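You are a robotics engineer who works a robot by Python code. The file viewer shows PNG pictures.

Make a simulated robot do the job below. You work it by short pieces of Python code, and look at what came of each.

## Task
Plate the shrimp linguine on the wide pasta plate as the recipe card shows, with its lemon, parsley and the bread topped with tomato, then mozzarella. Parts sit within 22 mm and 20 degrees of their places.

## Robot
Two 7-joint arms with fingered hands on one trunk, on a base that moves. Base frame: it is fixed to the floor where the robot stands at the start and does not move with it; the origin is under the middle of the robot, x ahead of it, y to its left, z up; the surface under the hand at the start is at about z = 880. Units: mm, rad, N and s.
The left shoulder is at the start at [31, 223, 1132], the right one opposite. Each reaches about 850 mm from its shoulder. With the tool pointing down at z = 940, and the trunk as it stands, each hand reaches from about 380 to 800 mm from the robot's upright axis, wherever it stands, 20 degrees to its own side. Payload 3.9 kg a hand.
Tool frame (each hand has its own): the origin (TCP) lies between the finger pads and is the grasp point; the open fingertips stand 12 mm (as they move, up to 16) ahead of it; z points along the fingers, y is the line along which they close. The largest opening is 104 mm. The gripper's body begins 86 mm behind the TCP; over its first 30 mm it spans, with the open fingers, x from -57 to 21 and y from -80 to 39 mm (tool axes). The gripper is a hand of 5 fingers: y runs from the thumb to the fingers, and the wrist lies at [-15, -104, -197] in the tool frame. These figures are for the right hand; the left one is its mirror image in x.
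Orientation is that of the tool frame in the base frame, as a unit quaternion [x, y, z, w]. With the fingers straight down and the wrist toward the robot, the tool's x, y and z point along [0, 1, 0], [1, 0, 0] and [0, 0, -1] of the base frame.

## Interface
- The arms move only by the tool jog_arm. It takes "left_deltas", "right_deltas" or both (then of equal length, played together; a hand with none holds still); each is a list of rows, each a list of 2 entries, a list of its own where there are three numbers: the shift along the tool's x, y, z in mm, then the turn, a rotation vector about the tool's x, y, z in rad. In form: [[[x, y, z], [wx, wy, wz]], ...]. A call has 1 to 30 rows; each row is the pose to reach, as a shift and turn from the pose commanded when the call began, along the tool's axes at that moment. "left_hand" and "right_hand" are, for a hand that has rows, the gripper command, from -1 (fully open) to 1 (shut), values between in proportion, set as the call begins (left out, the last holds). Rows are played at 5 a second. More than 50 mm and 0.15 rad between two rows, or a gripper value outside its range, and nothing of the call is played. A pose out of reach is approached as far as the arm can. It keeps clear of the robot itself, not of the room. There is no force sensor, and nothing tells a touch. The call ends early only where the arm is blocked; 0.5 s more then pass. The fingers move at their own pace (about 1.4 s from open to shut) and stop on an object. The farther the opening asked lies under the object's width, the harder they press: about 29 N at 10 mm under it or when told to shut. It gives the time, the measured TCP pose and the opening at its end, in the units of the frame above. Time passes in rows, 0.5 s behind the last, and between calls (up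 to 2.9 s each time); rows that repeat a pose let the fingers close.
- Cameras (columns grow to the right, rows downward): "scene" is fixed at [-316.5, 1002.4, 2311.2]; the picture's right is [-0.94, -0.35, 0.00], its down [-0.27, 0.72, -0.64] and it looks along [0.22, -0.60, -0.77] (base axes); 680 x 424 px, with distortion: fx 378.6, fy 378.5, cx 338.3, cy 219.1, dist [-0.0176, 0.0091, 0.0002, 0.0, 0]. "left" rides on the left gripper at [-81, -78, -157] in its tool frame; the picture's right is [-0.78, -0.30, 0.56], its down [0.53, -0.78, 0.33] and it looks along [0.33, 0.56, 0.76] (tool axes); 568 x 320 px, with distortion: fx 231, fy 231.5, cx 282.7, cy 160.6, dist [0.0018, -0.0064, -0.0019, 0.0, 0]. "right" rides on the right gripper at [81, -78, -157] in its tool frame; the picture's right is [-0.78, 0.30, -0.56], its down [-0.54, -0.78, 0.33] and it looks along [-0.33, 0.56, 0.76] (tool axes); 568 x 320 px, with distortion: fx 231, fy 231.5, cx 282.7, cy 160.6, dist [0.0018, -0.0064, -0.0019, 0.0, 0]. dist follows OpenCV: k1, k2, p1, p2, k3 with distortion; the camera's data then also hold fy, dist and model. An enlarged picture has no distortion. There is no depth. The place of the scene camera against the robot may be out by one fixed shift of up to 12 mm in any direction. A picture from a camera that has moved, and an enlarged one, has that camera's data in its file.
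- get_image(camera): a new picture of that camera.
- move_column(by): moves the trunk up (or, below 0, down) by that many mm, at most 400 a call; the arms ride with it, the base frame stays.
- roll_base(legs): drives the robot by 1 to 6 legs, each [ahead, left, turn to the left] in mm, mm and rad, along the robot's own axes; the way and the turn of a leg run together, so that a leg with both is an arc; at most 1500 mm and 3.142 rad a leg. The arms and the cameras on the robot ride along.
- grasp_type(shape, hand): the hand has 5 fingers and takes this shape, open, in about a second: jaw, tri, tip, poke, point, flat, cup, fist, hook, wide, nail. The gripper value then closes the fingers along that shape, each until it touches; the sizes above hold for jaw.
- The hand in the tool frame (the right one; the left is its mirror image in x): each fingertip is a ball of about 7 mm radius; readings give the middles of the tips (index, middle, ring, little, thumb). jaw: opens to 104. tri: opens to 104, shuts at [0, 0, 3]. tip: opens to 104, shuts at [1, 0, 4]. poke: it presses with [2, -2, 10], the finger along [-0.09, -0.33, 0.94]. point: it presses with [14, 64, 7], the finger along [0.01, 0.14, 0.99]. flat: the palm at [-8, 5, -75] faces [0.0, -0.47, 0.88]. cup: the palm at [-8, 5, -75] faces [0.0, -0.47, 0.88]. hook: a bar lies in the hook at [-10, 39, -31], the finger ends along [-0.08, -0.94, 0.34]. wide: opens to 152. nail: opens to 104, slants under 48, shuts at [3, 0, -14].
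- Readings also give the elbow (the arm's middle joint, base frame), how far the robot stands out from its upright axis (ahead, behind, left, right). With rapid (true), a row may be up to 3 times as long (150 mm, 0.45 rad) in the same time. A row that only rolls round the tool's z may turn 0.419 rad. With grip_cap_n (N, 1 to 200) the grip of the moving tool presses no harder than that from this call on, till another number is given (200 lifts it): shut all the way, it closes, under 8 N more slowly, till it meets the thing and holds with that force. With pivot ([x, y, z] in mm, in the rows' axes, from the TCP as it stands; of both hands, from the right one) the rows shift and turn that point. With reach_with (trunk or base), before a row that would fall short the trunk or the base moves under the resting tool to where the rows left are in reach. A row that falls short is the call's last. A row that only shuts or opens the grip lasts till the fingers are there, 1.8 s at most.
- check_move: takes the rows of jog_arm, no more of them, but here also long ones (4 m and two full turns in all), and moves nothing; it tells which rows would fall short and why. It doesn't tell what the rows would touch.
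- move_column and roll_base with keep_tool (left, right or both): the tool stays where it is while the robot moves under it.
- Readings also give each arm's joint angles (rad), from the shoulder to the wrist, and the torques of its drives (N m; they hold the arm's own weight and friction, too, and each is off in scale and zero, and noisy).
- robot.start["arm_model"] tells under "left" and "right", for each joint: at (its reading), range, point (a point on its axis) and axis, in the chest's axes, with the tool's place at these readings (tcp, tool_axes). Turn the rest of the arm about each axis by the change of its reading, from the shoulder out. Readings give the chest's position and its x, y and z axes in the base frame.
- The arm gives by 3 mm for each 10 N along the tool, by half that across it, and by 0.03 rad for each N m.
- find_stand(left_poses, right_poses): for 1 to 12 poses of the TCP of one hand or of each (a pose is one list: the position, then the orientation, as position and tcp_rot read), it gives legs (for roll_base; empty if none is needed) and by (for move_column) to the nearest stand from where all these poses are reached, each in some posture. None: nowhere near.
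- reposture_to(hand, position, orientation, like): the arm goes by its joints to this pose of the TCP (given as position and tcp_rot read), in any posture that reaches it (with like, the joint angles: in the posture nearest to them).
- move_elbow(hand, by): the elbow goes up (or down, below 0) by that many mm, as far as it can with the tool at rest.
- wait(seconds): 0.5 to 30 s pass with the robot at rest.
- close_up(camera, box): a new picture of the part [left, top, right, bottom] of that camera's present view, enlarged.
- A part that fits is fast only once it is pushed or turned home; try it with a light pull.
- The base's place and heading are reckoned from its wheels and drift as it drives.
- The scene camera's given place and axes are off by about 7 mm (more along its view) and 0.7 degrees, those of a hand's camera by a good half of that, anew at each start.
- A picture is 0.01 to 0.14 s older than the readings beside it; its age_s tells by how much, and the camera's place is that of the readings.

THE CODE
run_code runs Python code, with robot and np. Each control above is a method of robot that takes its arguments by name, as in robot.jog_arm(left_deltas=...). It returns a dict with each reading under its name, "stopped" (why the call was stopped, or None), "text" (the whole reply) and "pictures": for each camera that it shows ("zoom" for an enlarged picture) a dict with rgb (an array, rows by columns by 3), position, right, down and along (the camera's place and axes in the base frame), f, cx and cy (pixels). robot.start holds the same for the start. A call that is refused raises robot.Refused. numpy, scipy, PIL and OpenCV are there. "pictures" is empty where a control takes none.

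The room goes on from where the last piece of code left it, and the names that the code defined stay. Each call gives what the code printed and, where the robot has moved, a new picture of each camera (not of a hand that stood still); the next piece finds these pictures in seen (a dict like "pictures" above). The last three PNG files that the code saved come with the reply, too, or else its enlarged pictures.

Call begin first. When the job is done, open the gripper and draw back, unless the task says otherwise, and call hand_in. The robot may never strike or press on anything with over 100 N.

Request:
begin()

```text
The code runs in /workdir/runs/start0.
time: 0.0
left_position: [357.8, 350.1, 1136.1]
left_tcp_rot: [0.707, 0.707, 0.0, 0.0]
left_grip_width: 103.5
left_shape: jaw
left_fingertips: [[-5.5, 58.1, 2.4], [11.2, 58.7, 3.8], [28.7, 60.0, 0.3], [43.7, 57.1, -18.8], [0.3, -58.5, 2.0]]
left_joint angles: [0.283, 1.834, 0.4, 2.168, 1.742, -1.396, 0.689]
left_joint torques: [4.95, 10.58, 5.16, -3.36, -0.44, 0.57, 0.05]
left_elbow: [30.4, 536.1, 1226.3]
right_position: [435.2, -33.1, 1175.5]
right_tcp_rot: [0.707, 0.707, 0.0, 0.0]
right_grip_width: 103.6
right_shape: jaw
right_fingertips: [[5.5, 57.9, 2.9], [-11.0, 58.6, 3.4], [-27.7, 59.6, -1.0], [-42.2, 56.8, -19.3], [0.1, -59.3, 1.8]]
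right_joint angles: [2.135, 0.415, -1.346, 1.812, -1.672, 1.759, -1.772]
right_joint torques: [13.76, -0.55, 5.48, -3.24, -0.85, -0.26, -0.06]
right_elbow: [297.6, -336.8, 1281.2]
trunk travel left (down, up): [-250.0, 141.0]
robot x, y, heading: [-1.8, -1.3, -0.001]
stands out: [511.0, 394.0, 615.0, 400.0]
chest position: [-8.5, 1.9, 1134.7]
chest axes: [[0.9973, -0.0001, -0.0735], [0.0, 1.0, -0.0015], [0.0735, 0.0015, 0.9973]]
at 0 s; pictures: scene, right, left
```

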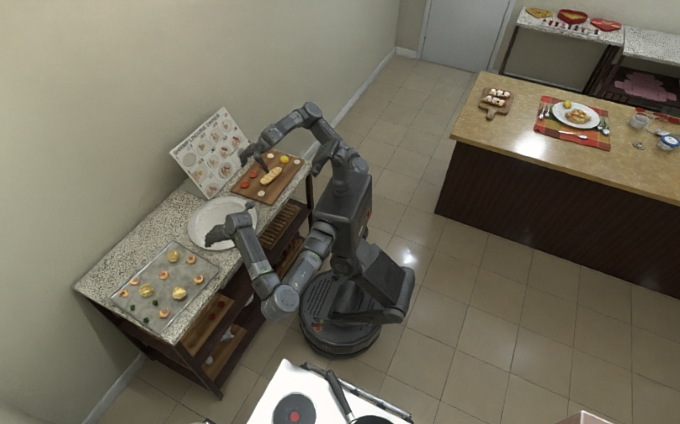

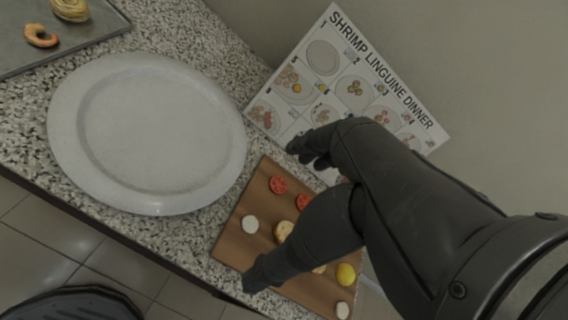

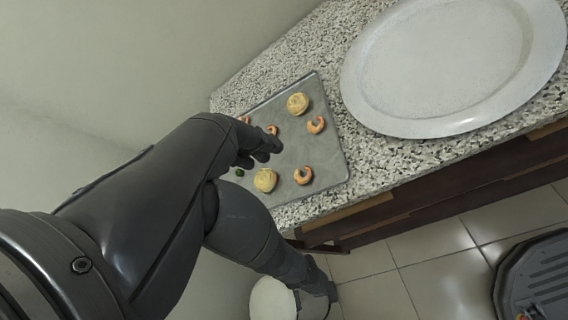

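```python
import numpy as np
from PIL import Image
print(robot.start.keys())
for c,p in robot.start['pictures'].items():
    print(c,{k:(v if k!='rgb' else v.shape) for k,v in p.items()})
print(robot.start['arm_model'])
r=robot.close_up(camera='scene',box=[160,100,270,205])
print(r['text'])
r=robot.close_up(camera='scene',box=[100,230,230,340])
r=robot.close_up(camera='scene',box=[220,135,320,215])
```

```text
dict_keys(['stopped', 'text', 'time', 'left_position', 'left_tcp_rot', 'left_grip_width', 'left_shape', 'left_fingertips', 'left_joint angles', 'left_joint torques', 'left_elbow', 'right_position', 'right_tcp_rot', 'right_grip_width', 'right_shape', 'right_fingertips', 'right_joint angles', 'right_joint torques', 'right_elbow', 'trunk travel left (down, up)', 'robot x, y, heading', 'stands out', 'chest position', 'chest axes', 'pictures', 'arm_model'])
scene {'position': array([-316.5, 1002.4, 2311.2]), 'right': array([-0.9383, -0.3459,  0.    ]), 'down': array([-0.2652,  0.7194, -0.642 ]), 'along': array([ 0.2221, -0.6024, -0.7667]), 'f': 378.6, 'cx': 338.3, 'cy': 219.1, 'fy': 378.5, 'dist': array([-0.0176,  0.0091,  0.0002,  0.    ,  0.    ]), 'model': 'radial', 'age_s': 0.035, 'rgb': (424, 680, 3)}
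right {'position': array([ 357.4,   47.2, 1331.2]), 'right': array([ 0.2968, -0.7753,  0.5575]), 'down': array([-0.7772, -0.5354, -0.3307]), 'along': array([ 0.5549, -0.3352, -0.7614]), 'f': 231.0, 'cx': 282.7, 'cy': 160.6, 'fy': 231.5, 'dist': array([ 0.0018, -0.0064, -0.0019,  0.    ,  0.    ]), 'model': 'radial', 'age_s': 0.055, 'rgb': (320, 568, 3)}
left {'position': array([ 280.6,  269.2, 1291.3]), 'right': array([-0.2963, -0.7762, -0.5566]), 'down': array([-0.7766,  0.5351, -0.3327]), 'along': array([ 0.5561,  0.3336, -0.7613]), 'f': 231.0, 'cx': 282.7, 'cy': 160.6, 'fy': 231.5, 'dist': array([ 0.0018, -0.0064, -0.0019,  0.    ,  0.    ]), 'model': 'radial', 'age_s': 0.04, 'rgb': (320, 568, 3)}
{'left': {'at': [0.28205, 1.83452, 0.39968, 2.16735, 1.74114, -1.39644, 0.68993], 'range': [[-1.15192, 2.96706], [-0.40143, 2.56563], [-2.56563, 2.56563], [0.03491, 2.51327], [-2.86234, 2.86234], [-2.00713, 2.00713], [-3.00197, 3.00197]], 'point': [[39.5, 151.9, 0.8], [39.5, 221.4, 0.9], [32.4, 316.2, 25.6], [31.3, 535.5, 95.7], [105.3, 489.7, 142.5], [246.4, 360.8, 218.5], [282.6, 360.9, 177.1]], 'axis': [[0.0001, -1.0, -0.0015], [0.9604, -0.0003, 0.2786], [0.0727, -0.9651, -0.2517], [0.6214, 0.2412, -0.7454], [-0.6862, 0.6267, -0.3693], [-0.478, -0.7711, -0.4206], [-0.6591, -0.0016, 0.7521]], 'slides': [False, False, False, False, False, False, False], 'tcp': [365.1, 346.2, 29.5], 'tool_axes': [[-0.0009, 1.0, 0.0014], [0.9973, 0.0008, 0.0738], [0.0738, 0.0014, -0.9973]]}, 'right': {'at': [2.13471, 0.41486, -1.34582, 1.81095, -1.67115, 1.76016, -1.77116], 'range': [[-1.15192, 2.96706], [-0.40143, 2.56563], [-2.56563, 2.56563], [0.03491, 2.51327], [-2.86234, 2.86234], [-2.00713, 2.00713], [-3.00197, 3.00197]], 'point': [[39.5, -155.2, 0.4], [39.6, -224.7, 0.3], [115.6, -264.4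, 48.3], [297.1, -339.1, 168.4], [315.3, -249.7, 206.2], [320.0, -51.8, 262.2], [356.2, -51.7, 220.8]], 'axis': [[0.0001, -1.0, -0.0015], [0.5349, 0.0013, -0.8449], [0.7733, -0.4037, 0.4889], [-0.5974, -0.2054, 0.7752], [0.0225, 0.962, 0.2722], [-0.7377, 0.1998, -0.6448], [0.6584, 0.002, -0.7527]], 'slides': [False, False, False, False, False, False, False], 'tcp': [438.5, -36.4, 73.1], 'tool_axes': [[-0.0007, 1.0, 0.002], [0.9973, 0.0005, 0.0729], [0.0729, 0.0021, -0.9973]]}}
4.01 times; it has an f, cx and cy of its own
at 0 s; pictures: 002_zoom.png, 003_zoom.png, 004_zoom.png
```

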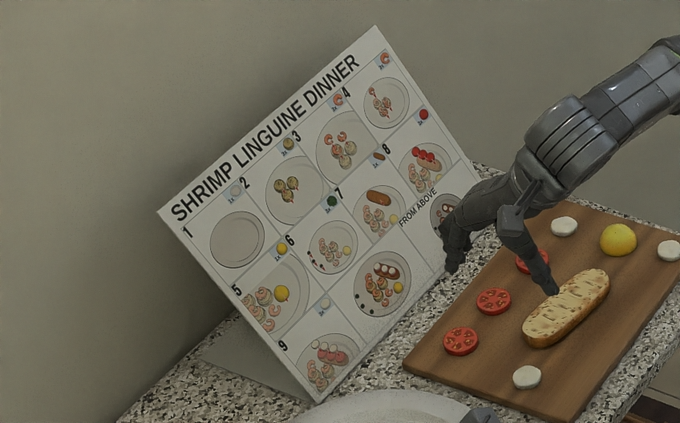

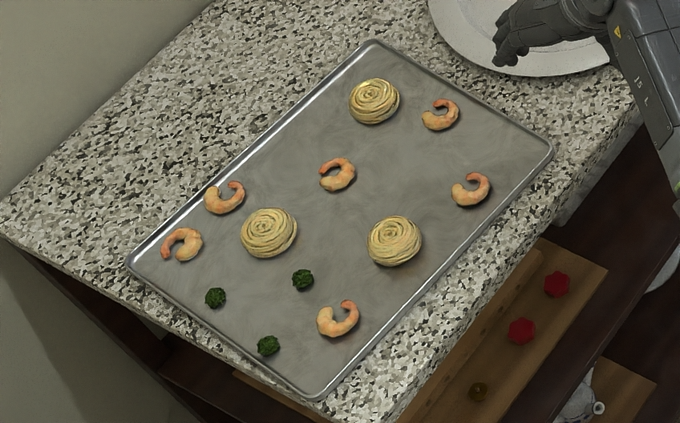

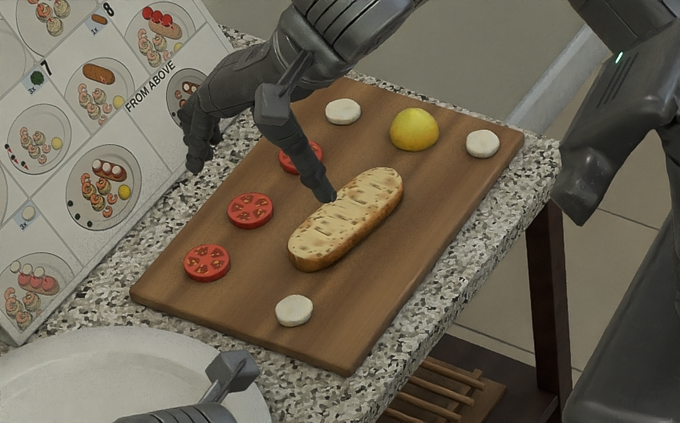

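```python
import cv2
from scipy.spatial.transform import Rotation as Rot
S=dict(robot.start)
def upd(r):
    for k,v in r.items():
        if k not in('pictures','text'): S[k]=v
    return r
def ray(p,u,v):
    K=np.array([[p['f'],0,p['cx']],[0,p.get('fy',p['f']),p['cy']],[0,0,1]])
    d=p.get('dist',None)
    if d is not None:
        x,y=cv2.undistortPoints(np.array([[[u,v]]],float),K,np.array(d,float))[0,0]
    else: x,y=(u-p['cx'])/p['f'],(v-p['cy'])/p.get('fy',p['f'])
    d=np.array(p['along'])+x*np.array(p['right'])+y*np.array(p['down'])
    return np.array(p['position'],float),d/np.linalg.norm(d)
def bp(p,u,v,z):
    o,d=ray(p,u,v); return o+d*(z-o[2])/d[2]
def proj(p,P):
    P=np.atleast_2d(np.array(P,float))-p['position']
    c=np.stack([P@p['right'],P@p['down'],P@p['along']],1)
    K=np.array([[p['f'],0,p['cx']],[0,p.get('fy',p['f']),p['cy']],[0,0,1]])
    d=np.array(p.get('dist',np.zeros(5)),float)
    return cv2.projectPoints(c,np.zeros(3),np.zeros(3),K,d)[0][:,0]
def tri(obs):
    A=np.zeros((3,3));b=np.zeros(3);rs=[]
    for p,u,v in obs:
        o,d=ray(p,u,v);M=np.eye(3)-np.outer(d,d);A+=M;b+=M@o;rs.append((o,M))
    X=np.linalg.solve(A,b)
    return X,[round(float(np.linalg.norm(M@(X-o))),1) for o,M in rs]
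def zoom(cam,box): 
    return robot.close_up(camera=cam,box=[int(b) for b in box])['pictures']['zoom']
z1=zoom('right',[240,0,460,200])
z2=zoom('scene',[165,105,255,200])
np.set_printoptions(precision=1,suppress=True)
sc=robot.start['pictures']['scene']
for n,(u,v) in dict(tray1=(110,297),tray2=(174,240),tray3=(220,268),tray4=(159,334),plate=(222,223),b1=(230,190),b2=(271,205),b3=(304,159),c1=(74,288),c2=(174,345),c3=(311,165),card1=(169,152),card2=(223,107),card3=(209,199)).items():
    print(n,bp(sc,u,v,880))
```

```text
tray1 [854.9 614.5 880. ]
tray2 [782.2 267.4 880. ]
tray3 [494.5 327.  880. ]
tray4 [557.4 677.5 880. ]
plate [623.8  98.2 880. ]
b1 [ 703.8 -112.4  880. ]
b2 [452.1 -91.5 880. ]
b3 [ 435.6 -473.3  880. ]
c1 [1031.6  634.1  880. ]
c2 [474.8 694.1 880. ]
c3 [ 378.5 -440.3  880. ]
card1 [1198.  -259.4  880. ]
card2 [1143.4 -763.1  880. ]
card3 [772.4 -18.1 880. ]
at 0 s; pictures: 005_zoom.png, 006_zoom.png
```

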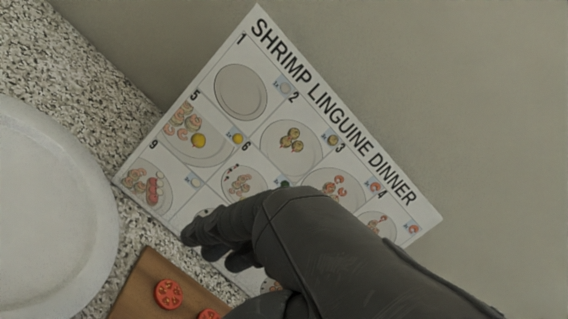

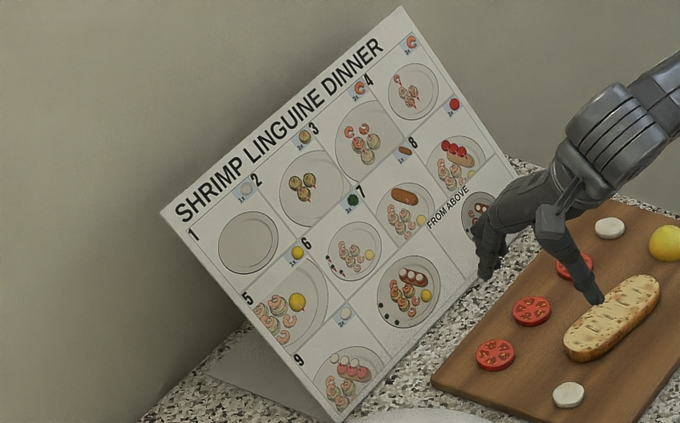

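```python
print(tri([(z2,160,214),(z1,257,3)]))
print(tri([(z2,403,6),(z1,443,218)]))
print(tri([(z2,338,423),(z1,112,181)]))
R0=robot.start['pictures']['right'];L0=robot.start['pictures']['left']
print('tomato1',tri([(z2,494,354),(z1,168,294)]))
print('nest',tri([(R0,70,7),(L0,297,103)]))
print('shrimp',tri([(R0,42,36),(L0,316,125)]))
print('traycorner',tri([(R0,132,27),(L0,316,70),(sc,174,240)]))
```

```text
(array([ 915.9,  -22.8, 1135.4]), [4.9, 4.9])
(array([ 885.9, -470. , 1129.4]), [4.9, 4.9])
(array([752.7,  -7.7, 877.7]), [12.8, 12.8])
tomato1 (array([ 611. , -142.7,  919. ]), [13.4, 13.4])
nest (array([688.7, 354.3, 892.3]), [0.6, 0.6])
shrimp (array([611.6, 342.5, 880.2]), [1.6, 1.6])
traycorner (array([758.3, 277. , 883.6]), [10.7, 6.5, 16.9])
at 0 s; pictures: none, as the robot has not moved
```

```python
Rdown=Rot.from_matrix(np.array([[0,1,0],[1,0,0],[0,0,-1.]]).T)
def RZ(a): return Rot.from_euler('z',a,degrees=True)
def RY(a): return Rot.from_euler('y',a,degrees=True)
def RX(a): return Rot.from_euler('x',a,degrees=True)
def pose(h): return np.array(S[h+'_position'],float),Rot.from_quat(S[h+'_tcp_rot'])
CMD={h:pose(h) for h in('left','right')}
def mkrows(h,wps,step=40,astep=0.13,base=None):
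    p0,r0=base if base is not None else CMD[h]
    rows=[];pp,rp=p0,r0
    for w in wps:
        p=np.array(w[0],float); r=w[1] if len(w)>1 and w[1] is not None else rp
        st=w[2] if len(w)>2 else step
        dr=(rp.inv()*r).as_rotvec()
        n=max(1,int(np.ceil(max(np.linalg.norm(p-pp)/st,np.linalg.norm(dr)/astep)-1e-6)))
        for i in range(1,n+1):
            pi=pp+(p-pp)*i/n; ri=rp*Rot.from_rotvec(dr*i/n)
            rows.append((pi,ri))
        pp,rp=p,r
    return rows
def todelta(rows,base):
    p0,r0=base
    return [[[float(x) for x in r0.inv().apply(p-p0)],[float(x) for x in (r0.inv()*r).as_rotvec()]] for p,r in rows]
def go(h,wps,grip=None,step=40,astep=0.13,sync=True,verbose=True,**kw):
    if sync: CMD[h]=pose(h)
    rows=mkrows(h,wps,step,astep)
    while rows:
        ch,rows=rows[:30],rows[30:]
        a={h+'_deltas':todelta(ch,CMD[h])}
        if grip is not None: a[h+'_hand']=float(grip)
        r=upd(robot.jog_arm(**a,**kw))
        CMD[h]=ch[-1]
        p,q=pose(h)
        e=p-CMD[h][0]; ea=(q*CMD[h][1].inv()).as_rotvec()
        if verbose or r['stopped']: print(h,'at',p,'err',e,'aerr',np.degrees(ea),'w',S[h+'_grip_width'],'t',S['time'],'STOP:'+str(r['stopped']) if r['stopped'] else '')
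        if r['stopped'] or np.linalg.norm(e)>15:
            print(r['text']); CMD[h]=pose(h); raise RuntimeError('stopped')
    return r
def chk(h,wps):
    base=pose(h)
    rows=[(np.array(w[0],float),w[1]) for w in wps]
    r=robot.check_move(**{h+'_deltas':todelta(rows,base)})
    print(r['text']); return r
# camera mount from readings
MNT={}
for h in('left','right'):
    p=robot.start['pictures'][h];tp,tr=pose(h)
    MNT[h]=dict(position=tr.inv().apply(p['position']-tp),**{k:tr.inv().apply(p[k]) for k in('right','down','along')})
    print(h,MNT[h])
def vcam(h,p,r):
    c=dict(f=231,fy=231.5,cx=282.7,cy=160.6,position=np.array(p)+r.apply(MNT[h]['position']))
    for k in('right','down','along'): c[k]=r.apply(MNT[h][k])
    return c
card=np.array([[916,-23,1135],[886,-470,1129],[723,-455,880],[753,-8,880]])
for P,R in [((560,-380,1230),RY(-35)*Rdown),((520,-400,1200),RY(-45)*Rdown),((500,-400,1200),RZ(-15)*RY(-45)*Rdown),((500,-400,1200),RZ(-15)*RY(-35)*Rdown)]:
    c=vcam('right',P,R);print(c['position'],proj(c,card).round().tolist())
    chk('right',[(P,R)])
```

```text
left {'position': array([ -80.9,  -77.2, -155.2]), 'right': array([-0.8, -0.3,  0.6]), 'down': array([ 0.5, -0.8,  0.3]), 'along': array([0.3, 0.6, 0.8])}
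right {'position': array([  80.3,  -77.8, -155.7]), 'right': array([-0.8,  0.3, -0.6]), 'down': array([-0.5, -0.8,  0.3]), 'along': array([-0.3,  0.6,  0.8])}
[ 407.  -299.7 1312.9] [[80.0, 22.0], [274.0, 164.0], [196.0, 286.0], [-70.0, 160.0]]
every row is in reach
right fingertips at the last pose, as now bent (base frame): [[609.0, -375.0, 1261.0], [610.0, -392.0, 1260.0], [608.0, -409.0, 1264.0], [595.0, -424.0, 1278.0], [512.0, -381.0, 1194.0]]
[ 354.9 -319.7 1255.1] [[70.0, 33.0], [259.0, 165.0], [184.0, 291.0], [-107.0, 162.0]]
every row is in reach
right fingertips at the last pose, as now bent (base frame): [[562.0, -395.0, 1239.0], [564.0, -412.0, 1239.0], [561.0, -429.0, 1242.0], [546.0, -444.0, 1254.0], [479.0, -401.0, 1157.0]]
[ 361.3 -279.7 1255.1] [[-48.0, -28.0], [224.0, 139.0], [158.0, 269.0], [-312.0, 162.0]]
every row is in reach
right fingertips at the last pose, as now bent (base frame): [[543.0, -406.0, 1239.0], [540.0, -423.0, 1239.0], [532.0, -439.0, 1242.0], [514.0, -449.0, 1254.0], [460.0, -391.0, 1157.0]]
[ 373.  -282.8 1282.9] [[-27.0, -61.0], [240.0, 115.0], [177.0, 235.0], [-203.0, 127.0]]
every row is in reach
right fingertips at the last pose, as now bent (base frame): [[548.0, -408.0, 1231.0], [545.0, -425.0, 1230.0], [539.0, -441.0, 1234.0], [523.0, -452.0, 1248.0], [454.0, -389.0, 1164.0]]
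at 0 s; pictures: scene
```

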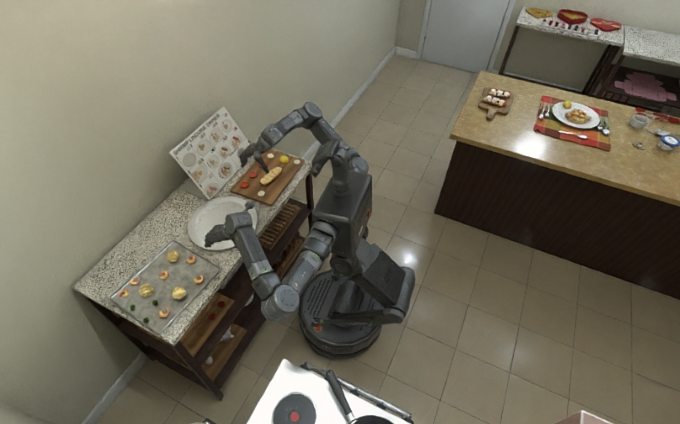

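```python
P,R=(560,-350,1230),RY(-30)*Rdown
print(proj(vcam('right',P,R),card))
r=go('right',[(P,R)])
print(r['text'])
```

```text
[[106.   19.2]
 [291.4 161. ]
 [215.7 273.9]
 [-21.1 153.9]]
right at [ 560.5 -350.7 1228.6] err [ 0.5 -0.7 -1.4] aerr [0.1 0.  0.2] w 103.7 t 2.9 
time: 2.9
left_position: [358.4, 347.7, 1135.2]
left_tcp_rot: [0.707, 0.707, 0.0, 0.0]
left_grip_width: 103.5
left_shape: jaw
left_fingertips: [[-5.5, 58.1, 2.4], [11.2, 58.7, 3.8], [28.7, 60.0, 0.3], [43.7, 57.1, -18.8], [0.3, -58.5, 2.0]]
left_joint angles: [0.284, 1.831, 0.398, 2.168, 1.74, -1.398, 0.689]
left_joint torques: [4.7, 10.49, 5.38, -3.36, -0.4, 0.58, 0.07]
left_elbow: [32.2, 538.2, 1222.6]
right_position: [560.5, -350.7, 1228.6]
right_tcp_rot: [0.682, 0.684, 0.184, 0.182]
right_grip_width: 103.7
right_shape: jaw
right_fingertips: [[5.5, 57.9, 2.9], [-11.0, 58.6, 3.4], [-27.7, 59.6, -1.0], [-42.2, 56.8, -19.3], [0.1, -59.3, 1.8]]
right_joint angles: [1.99, 1.176, -1.295, 1.784, -1.986, 1.162, -2.491]
right_joint torques: [11.76, -4.79, 6.41, -1.86, -0.67, -0.87, -0.06]
right_elbow: [162.3, -515.7, 1187.5]
right joints allow a turn about the tool's z of: [2.967, -0.349]
trunk travel left (down, up): [-250.0, 141.0]
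robot x, y, heading: [-1.8, -1.3, -0.001]
stands out: [622.0, 394.0, 613.0, 589.0]
chest position: [-9.8, 0.9, 1134.9]
chest axes: [[0.9973, 0.0, -0.073], [0.0, 1.0, 0.0], [0.073, 0.0, 0.9973]]
at 3 s; pictures: scene, right
```

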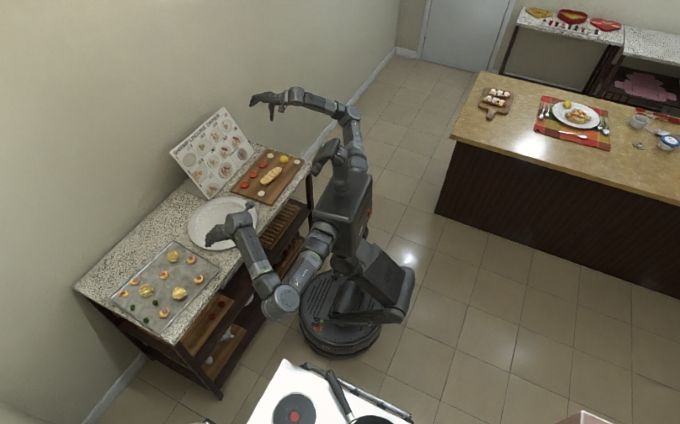

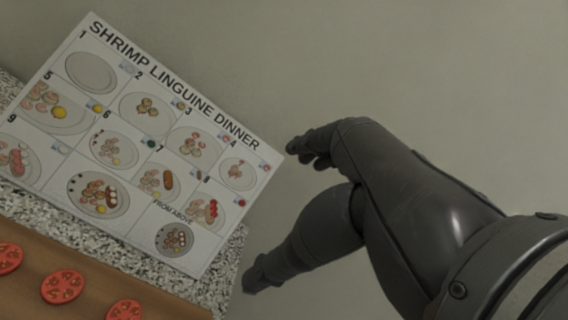

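```python
R1=seen['right']
print('TL',tri([(R1,91,11),(z1,257,3)]))
print('TR',tri([(R1,285,157),(z1,443,218)]))
print('BL',bp(z1,112,181,882),'BR',bp(R1,198,280,882))
def warp(p,O,U,V,W,H,s):
    # O origin, U,V unit axes, s px/mm
    gx,gy=np.meshgrid(np.arange(int(W*s))/s,np.arange(int(H*s))/s)
    P=np.array(O)+gx[...,None]*np.array(U)+gy[...,None]*np.array(V)-p['position']
    c=np.stack([P@p['right'],P@p['down'],P@p['along']],-1)
    x=c[...,0]/c[...,2];y=c[...,1]/c[...,2]
    d=p.get('dist',None)
    if d is not None:
        r2=x*x+y*y;k=1+d[0]*r2+d[1]*r2*r2
        x,y=x*k+2*d[2]*x*y+d[3]*(r2+2*x*x),y*k+d[2]*(r2+2*y*y)+2*d[3]*x*y
    u=(p['f']*x+p['cx']).astype(np.float32);v=(p.get('fy',p['f'])*y+p['cy']).astype(np.float32)
    im=cv2.remap(np.ascontiguousarray(p['rgb']),u,v,cv2.INTER_CUBIC)
    h,w=p['rgb'].shape[:2]
    m=(u>=1)&(u<=w-2)&(v>=1)&(v<=h-2)&(c[...,2]>0)
    return im,m
def mosaic(ps,O,U,V,W,H,s):
    out=None
    for p in ps:
        im,m=warp(p,O,U,V,W,H,s)
        if out is None: out=np.zeros_like(im)
        out[m]=im[m]
    return out
ZC=[R1]
for y in range(0,290,56):
    for x in range(0,290,96):
        b=[x,y,x+106,min(y+60,320)]
        ZC.append(zoom('right',b))
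print({k:v for k,v in ZC[1].items() if k!='rgb'})
```

```text
TL (array([ 877.6,  -15.3, 1144.6]), [0.5, 0.5])
TR (array([ 840.9, -432.3, 1146. ]), [0.7, 0.7])
BL [732.5  -5.  882. ] BR [ 692.6 -418.5  882. ]
{'position': array([ 413.6, -270.1, 1325.1]), 'right': array([-0. , -0.8,  0.6]), 'down': array([-0.5, -0.5, -0.7]), 'along': array([ 0.9, -0.3, -0.4]), 'f': 1173.1, 'cx': 1466.2, 'cy': 826.9, 'age_s': 0.038}
at 3 s; pictures: 035_zoom.png, 036_zoom.png, 037_zoom.png
```

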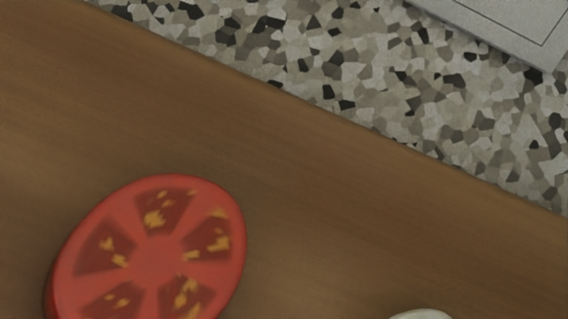

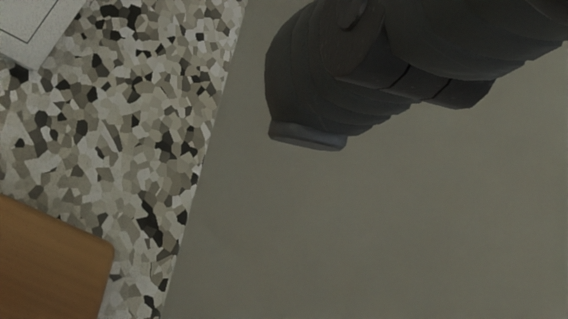

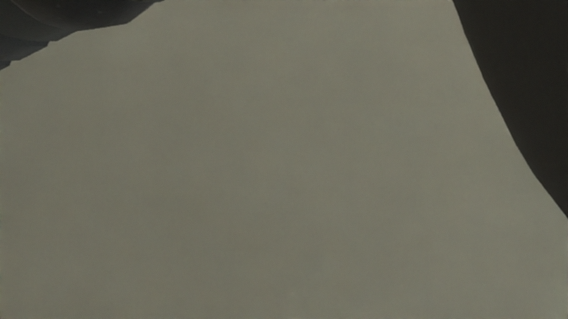

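```python
TL=np.array([877.6,-15.3,1144.6]);TR=np.array([840.9,-432.3,1146.]);BR=np.array([692.6,-418.5,882.])
U=(TR-TL)/np.linalg.norm(TR-TL);V=BR-TR;V-=U*(V@U);print(np.linalg.norm(TR-TL),np.linalg.norm(V));V/=np.linalg.norm(V)
CO=TL-5*U-5*V
M=mosaic(ZC,CO,U,V,430,315,4)
Image.fromarray(np.clip(M*1.5,0,255).astype(np.uint8)).save('card.png')
```

```text
418.614201861332 303.1116608552507
at 3 s; pictures: card.png
```

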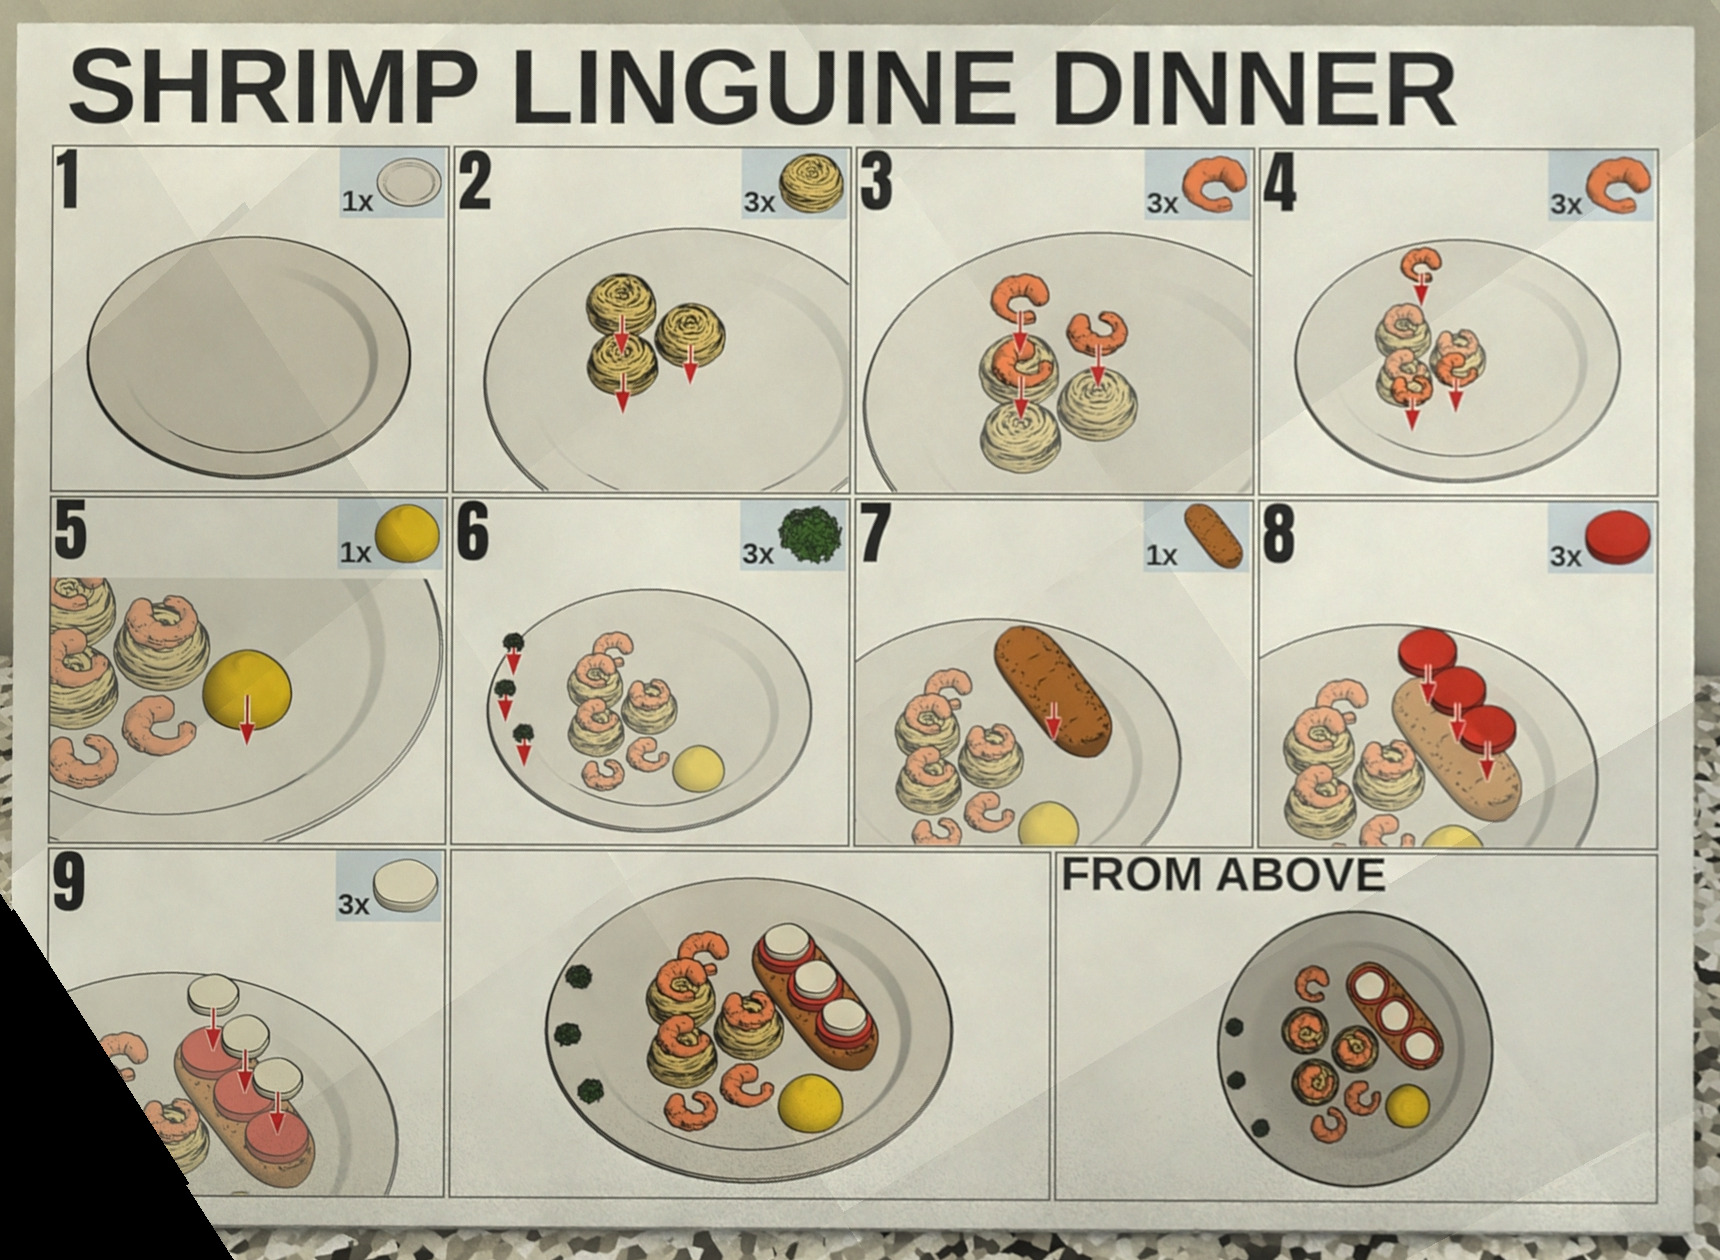

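```python
ctr=CO+U*1355/4+V*1048/4
print(ctr)
for P,R in [((600,-430,1090),RY(-20)*Rdown),((620,-450,1060),RY(-25)*Rdown),((600,-450,1050),RY(-25)*Rdown)]:
    c=vcam('right',P,R);print(c['position'],np.linalg.norm(c['position']-ctr),proj(c,[ctr,CO+U*750/4+V*1030/4]))
    chk('right',[(P,R)])
```

```text
[ 722.5 -337.4  921.9]
[ 473.6 -349.7 1209.7] 380.6721429016988 [[169.4 164.5]
 [ 67.7  94.4]]
every row is in reach
right fingertips at the last pose, as now bent (base frame): [[654.0, -425.0, 1108.0], [655.0, -442.0, 1108.0], [654.0, -459.0, 1112.0], [645.0, -474.0, 1129.0], [544.0, -431.0, 1069.0]]
[ 483.7 -369.7 1168.2] 344.60231387889996 [[149.2 162.7]
 [ 27.3  81.3]]
every row is in reach
right fingertips at the last pose, as now bent (base frame): [[672.0, -445.0, 1083.0], [674.0, -462.0, 1083.0], [672.0, -479.0, 1086.0], [662.0, -494.0, 1103.0], [566.0, -451.0, 1035.0]]
[ 463.7 -369.7 1158.2] 351.9594224932731 [[159.5 149.5]
 [ 44.5  69.7]]
every row is in reach
right fingertips at the last pose, as now bent (base frame): [[652.0, -445.0, 1073.0], [654.0, -462.0, 1073.0], [652.0, -479.0, 1076.0], [642.0, -494.0, 1093.0], [546.0, -451.0, 1025.0]]
at 3 s; pictures: scene
```

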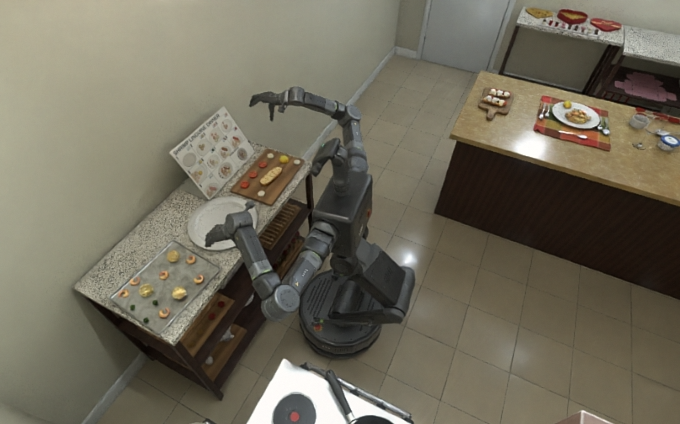

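```python
r=go('right',[((620,-420,1050),RY(-25)*Rdown)])
R2=robot.get_image(camera='right')['pictures']['right']
def zoomat(cam,p,P,w=95):
    u,v=proj(p,P)[0];H,W=p['rgb'].shape[:2];h=w*H/W
    x0=np.clip(u-w/2,0,W-w);y0=np.clip(v-h/2,0,H-h)
    return zoom(cam,[round(x0),round(y0),round(x0+w),round(y0+h)])
Z2=[R2]
for du,dv in [(0,0),(-20,-20),(20,-20),(-20,20),(20,20)]:
    Z2.append(zoomat('right',R2,ctr+du*U+dv*V))
Z2.append(Z2[1])
Mt=mosaic(Z2,ctr-42*U-42*V,U,V,84,84,12)
Image.fromarray(np.clip(Mt*1.7,0,255).astype(np.uint8)).save('top.png')
c2=CO+U*750/4+V*1030/4
Z3=[R2]+[zoomat('right',R2,c2+du*U+dv*V,110) for du,dv in [(-30,-20),(30,-20),(-30,20),(30,20),(0,0)]]
Md=mosaic(Z3,c2-58*U-45*V,U,V,116,90,10)
Image.fromarray(np.clip(Md*1.6,0,255).astype(np.uint8)).save('dish.png')
```

```text
right at [ 619.1 -421.3 1049.6] err [-0.9 -1.3 -0.4] aerr [-0.1 -0.1 -0. ] w 103.7 t 4.5
at 5 s; pictures: scene, right, top.png, dish.png
```

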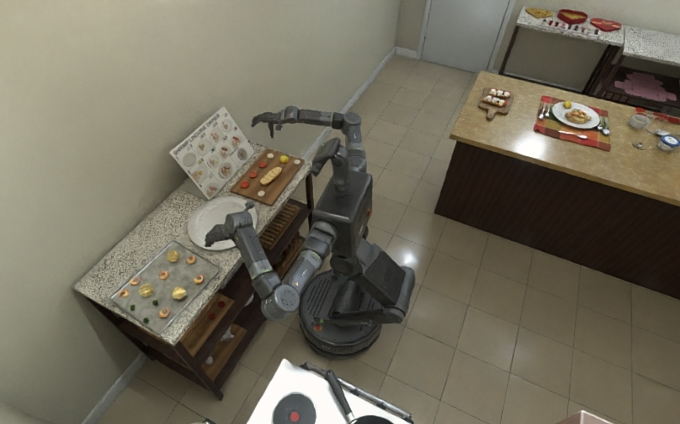

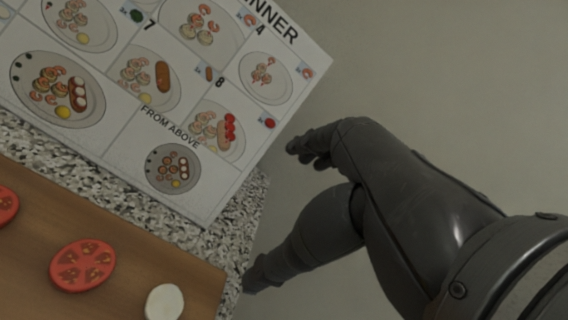

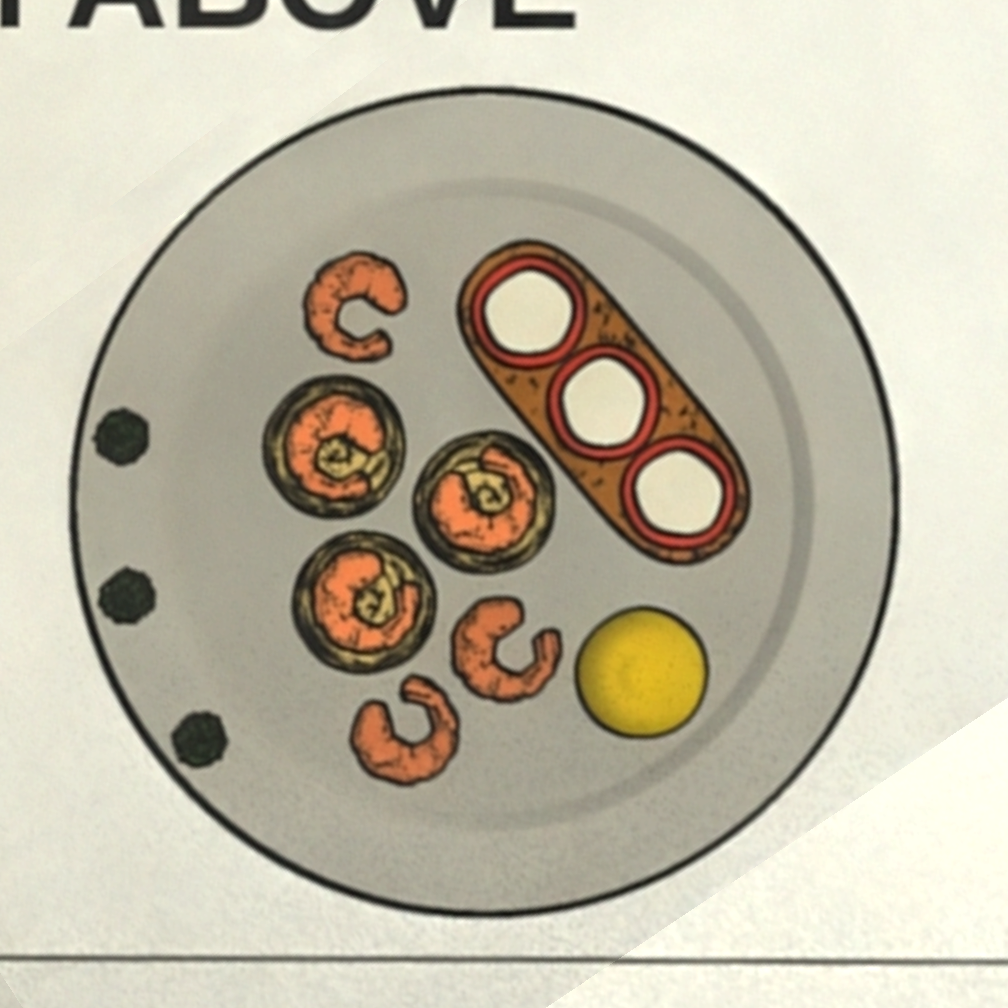

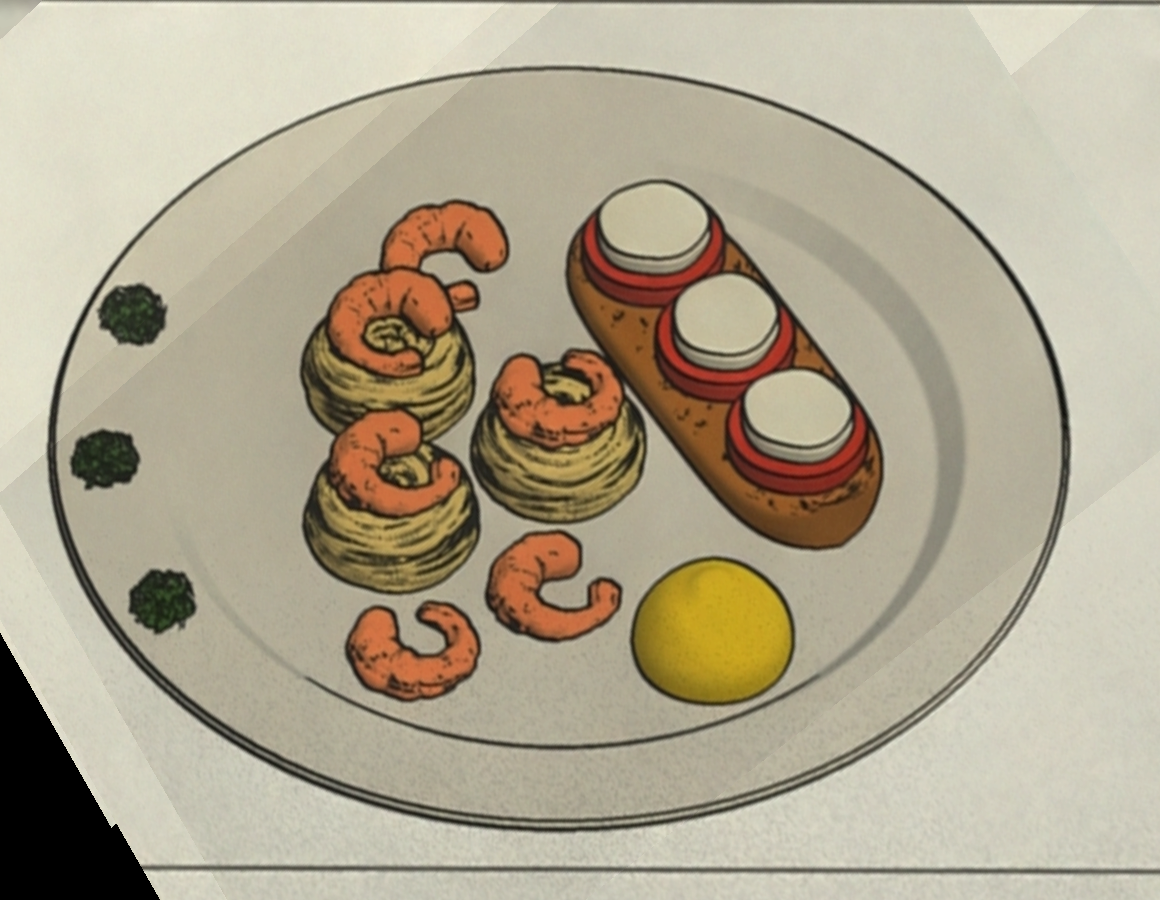

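```python
VIEWS=[]
def snap(h,tag='',keep=True):
    r=robot.get_image(camera=h)
    p=r['pictures'][h]; p=dict(p); p['hand']=h; p['tag']=tag; p['tcp']=pose(h); p['base']=list(S['robot x, y, heading'])
    if keep: VIEWS.append(p)
    return p
def sheet(ims,name,cols=2,gain=1.3):
    ims=[np.clip(np.array(i)*gain,0,255).astype(np.uint8) for i in ims]
    h=max(i.shape[0] for i in ims);w=max(i.shape[1] for i in ims)
    rows=(len(ims)+cols-1)//cols
    o=np.zeros((rows*h,cols*w,3),np.uint8)
    for k,i in enumerate(ims): o[k//cols*h:k//cols*h+i.shape[0],k%cols*w:k%cols*w+i.shape[1]]=i
    Image.fromarray(o).save(name)
for P,R in [((540,-420,1060),Rdown),((540,-300,1060),RZ(-25)*Rdown),((560,-280,1040),RZ(30)*Rdown),((560,-170,1060),RZ(0)*Rdown),((600,-50,1060),RZ(40)*Rdown),((600,-50,1120),RZ(0)*Rdown)]:
    go('right',[(P,R)]); robot.wait(seconds=0.5); upd(robot.wait(seconds=0.5)); snap('right')
sheet([v['rgb'] for v in VIEWS],'sv.png')
```

```text
right at [ 538.4 -418.8 1063.5] err [-1.6  1.2  3.5] aerr [-0.1  0.1 -0.2] w 103.7 t 5.9 
right at [ 540.6 -301.2 1060.8] err [ 0.6 -1.2  0.8] aerr [-0.2  0.  -0.1] w 103.7 t 8.3 
right at [ 558.2 -278.9 1039. ] err [-1.8  1.1 -1. ] aerr [ 0.1  0.2 -2.8] w 103.7 t 11.5 
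right at [ 559.9 -171.2 1060.3] err [-0.1 -1.2  0.3] aerr [ 0.3 -0.2 -0.1] w 103.7 t 14.4 
right at [ 599.   -49.8 1059.6] err [-1.   0.2 -0.4] aerr [-0.2  0.2  0.3] w 103.7 t 17.3 
right at [ 600.1  -48.5 1118.9] err [ 0.1  1.5 -1.1] aerr [ 0.3 -0.3 -0.4] w 103.7 t 19.9
at 21 s; pictures: scene, right, sv.png
```

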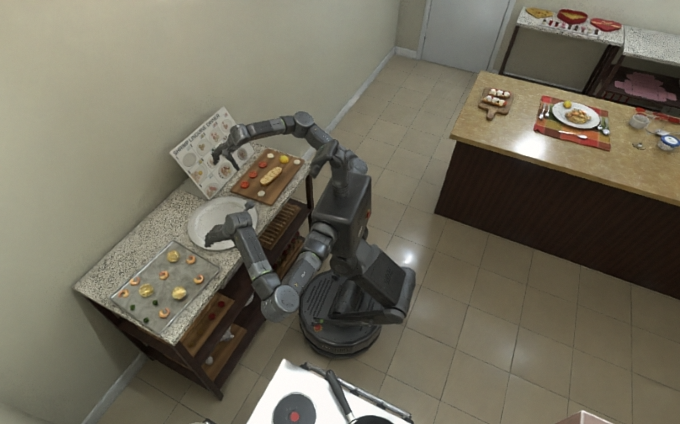

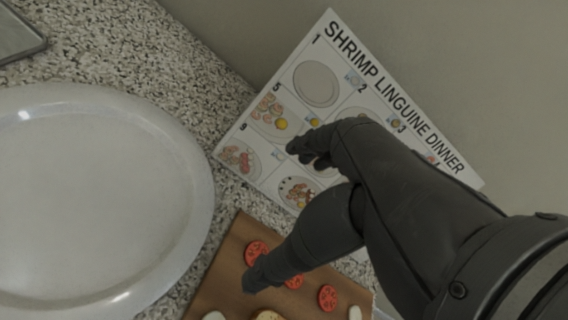

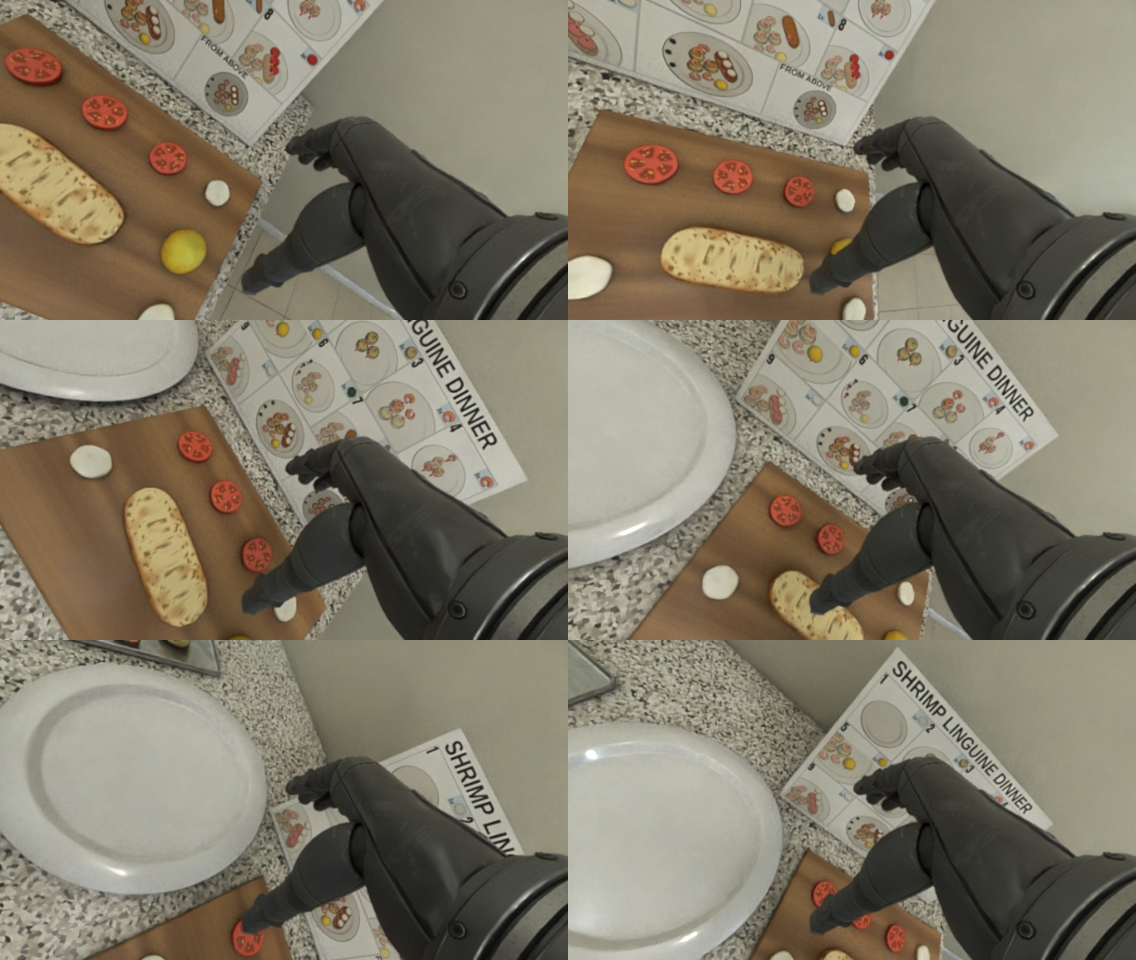

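```python
go('right',[((500,-280,1130),Rdown)])
n0=len(VIEWS)
for P,R in [((520,380,1080),Rdown),((580,300,1080),RZ(-35)*Rdown),((640,420,1060),RZ(0)*Rdown),((600,520,1060),RZ(-20)*Rdown),((560,560,1080),RZ(25)*Rdown),((540,650,1080),RZ(20)*Rdown)]:
    go('left',[(P,R)]); upd(robot.wait(seconds=0.7)); snap('left')
sheet([v['rgb'] for v in VIEWS[n0:]],'sv.png')
```

```text
right at [ 498.2 -280.2 1129.9] err [-1.8 -0.2 -0.1] aerr [ 0.   0.  -0.2] w 103.7 t 23.0 
left at [ 520.6  379.7 1078.4] err [ 0.6 -0.3 -1.6] aerr [0.  0.2 0. ] w 103.5 t 24.6 
left at [ 582.9  300.4 1080.4] err [2.9 0.4 0.4] aerr [ 0.  -0.3  0.1] w 103.5 t 26.7 
left at [ 637.5  419.9 1060.2] err [-2.5 -0.1  0.2] aerr [ 0.  -0.3 -0.2] w 103.5 t 29.6 
left at [ 599.9  519.9 1061.1] err [-0.1 -0.1  1.1] aerr [-0.1  0.2  0. ] w 103.5 t 31.4 
left at [ 557.8  560.7 1078.8] err [-2.2  0.7 -1.2] aerr [0.2 0.1 0. ] w 103.5 t 33.9 
left at [ 539.9  649.  1080.3] err [-0.1 -1.   0.3] aerr [-0.1  0.1 -0. ] w 103.5 t 35.9
at 37 s; pictures: scene, right, left, sv.png
```

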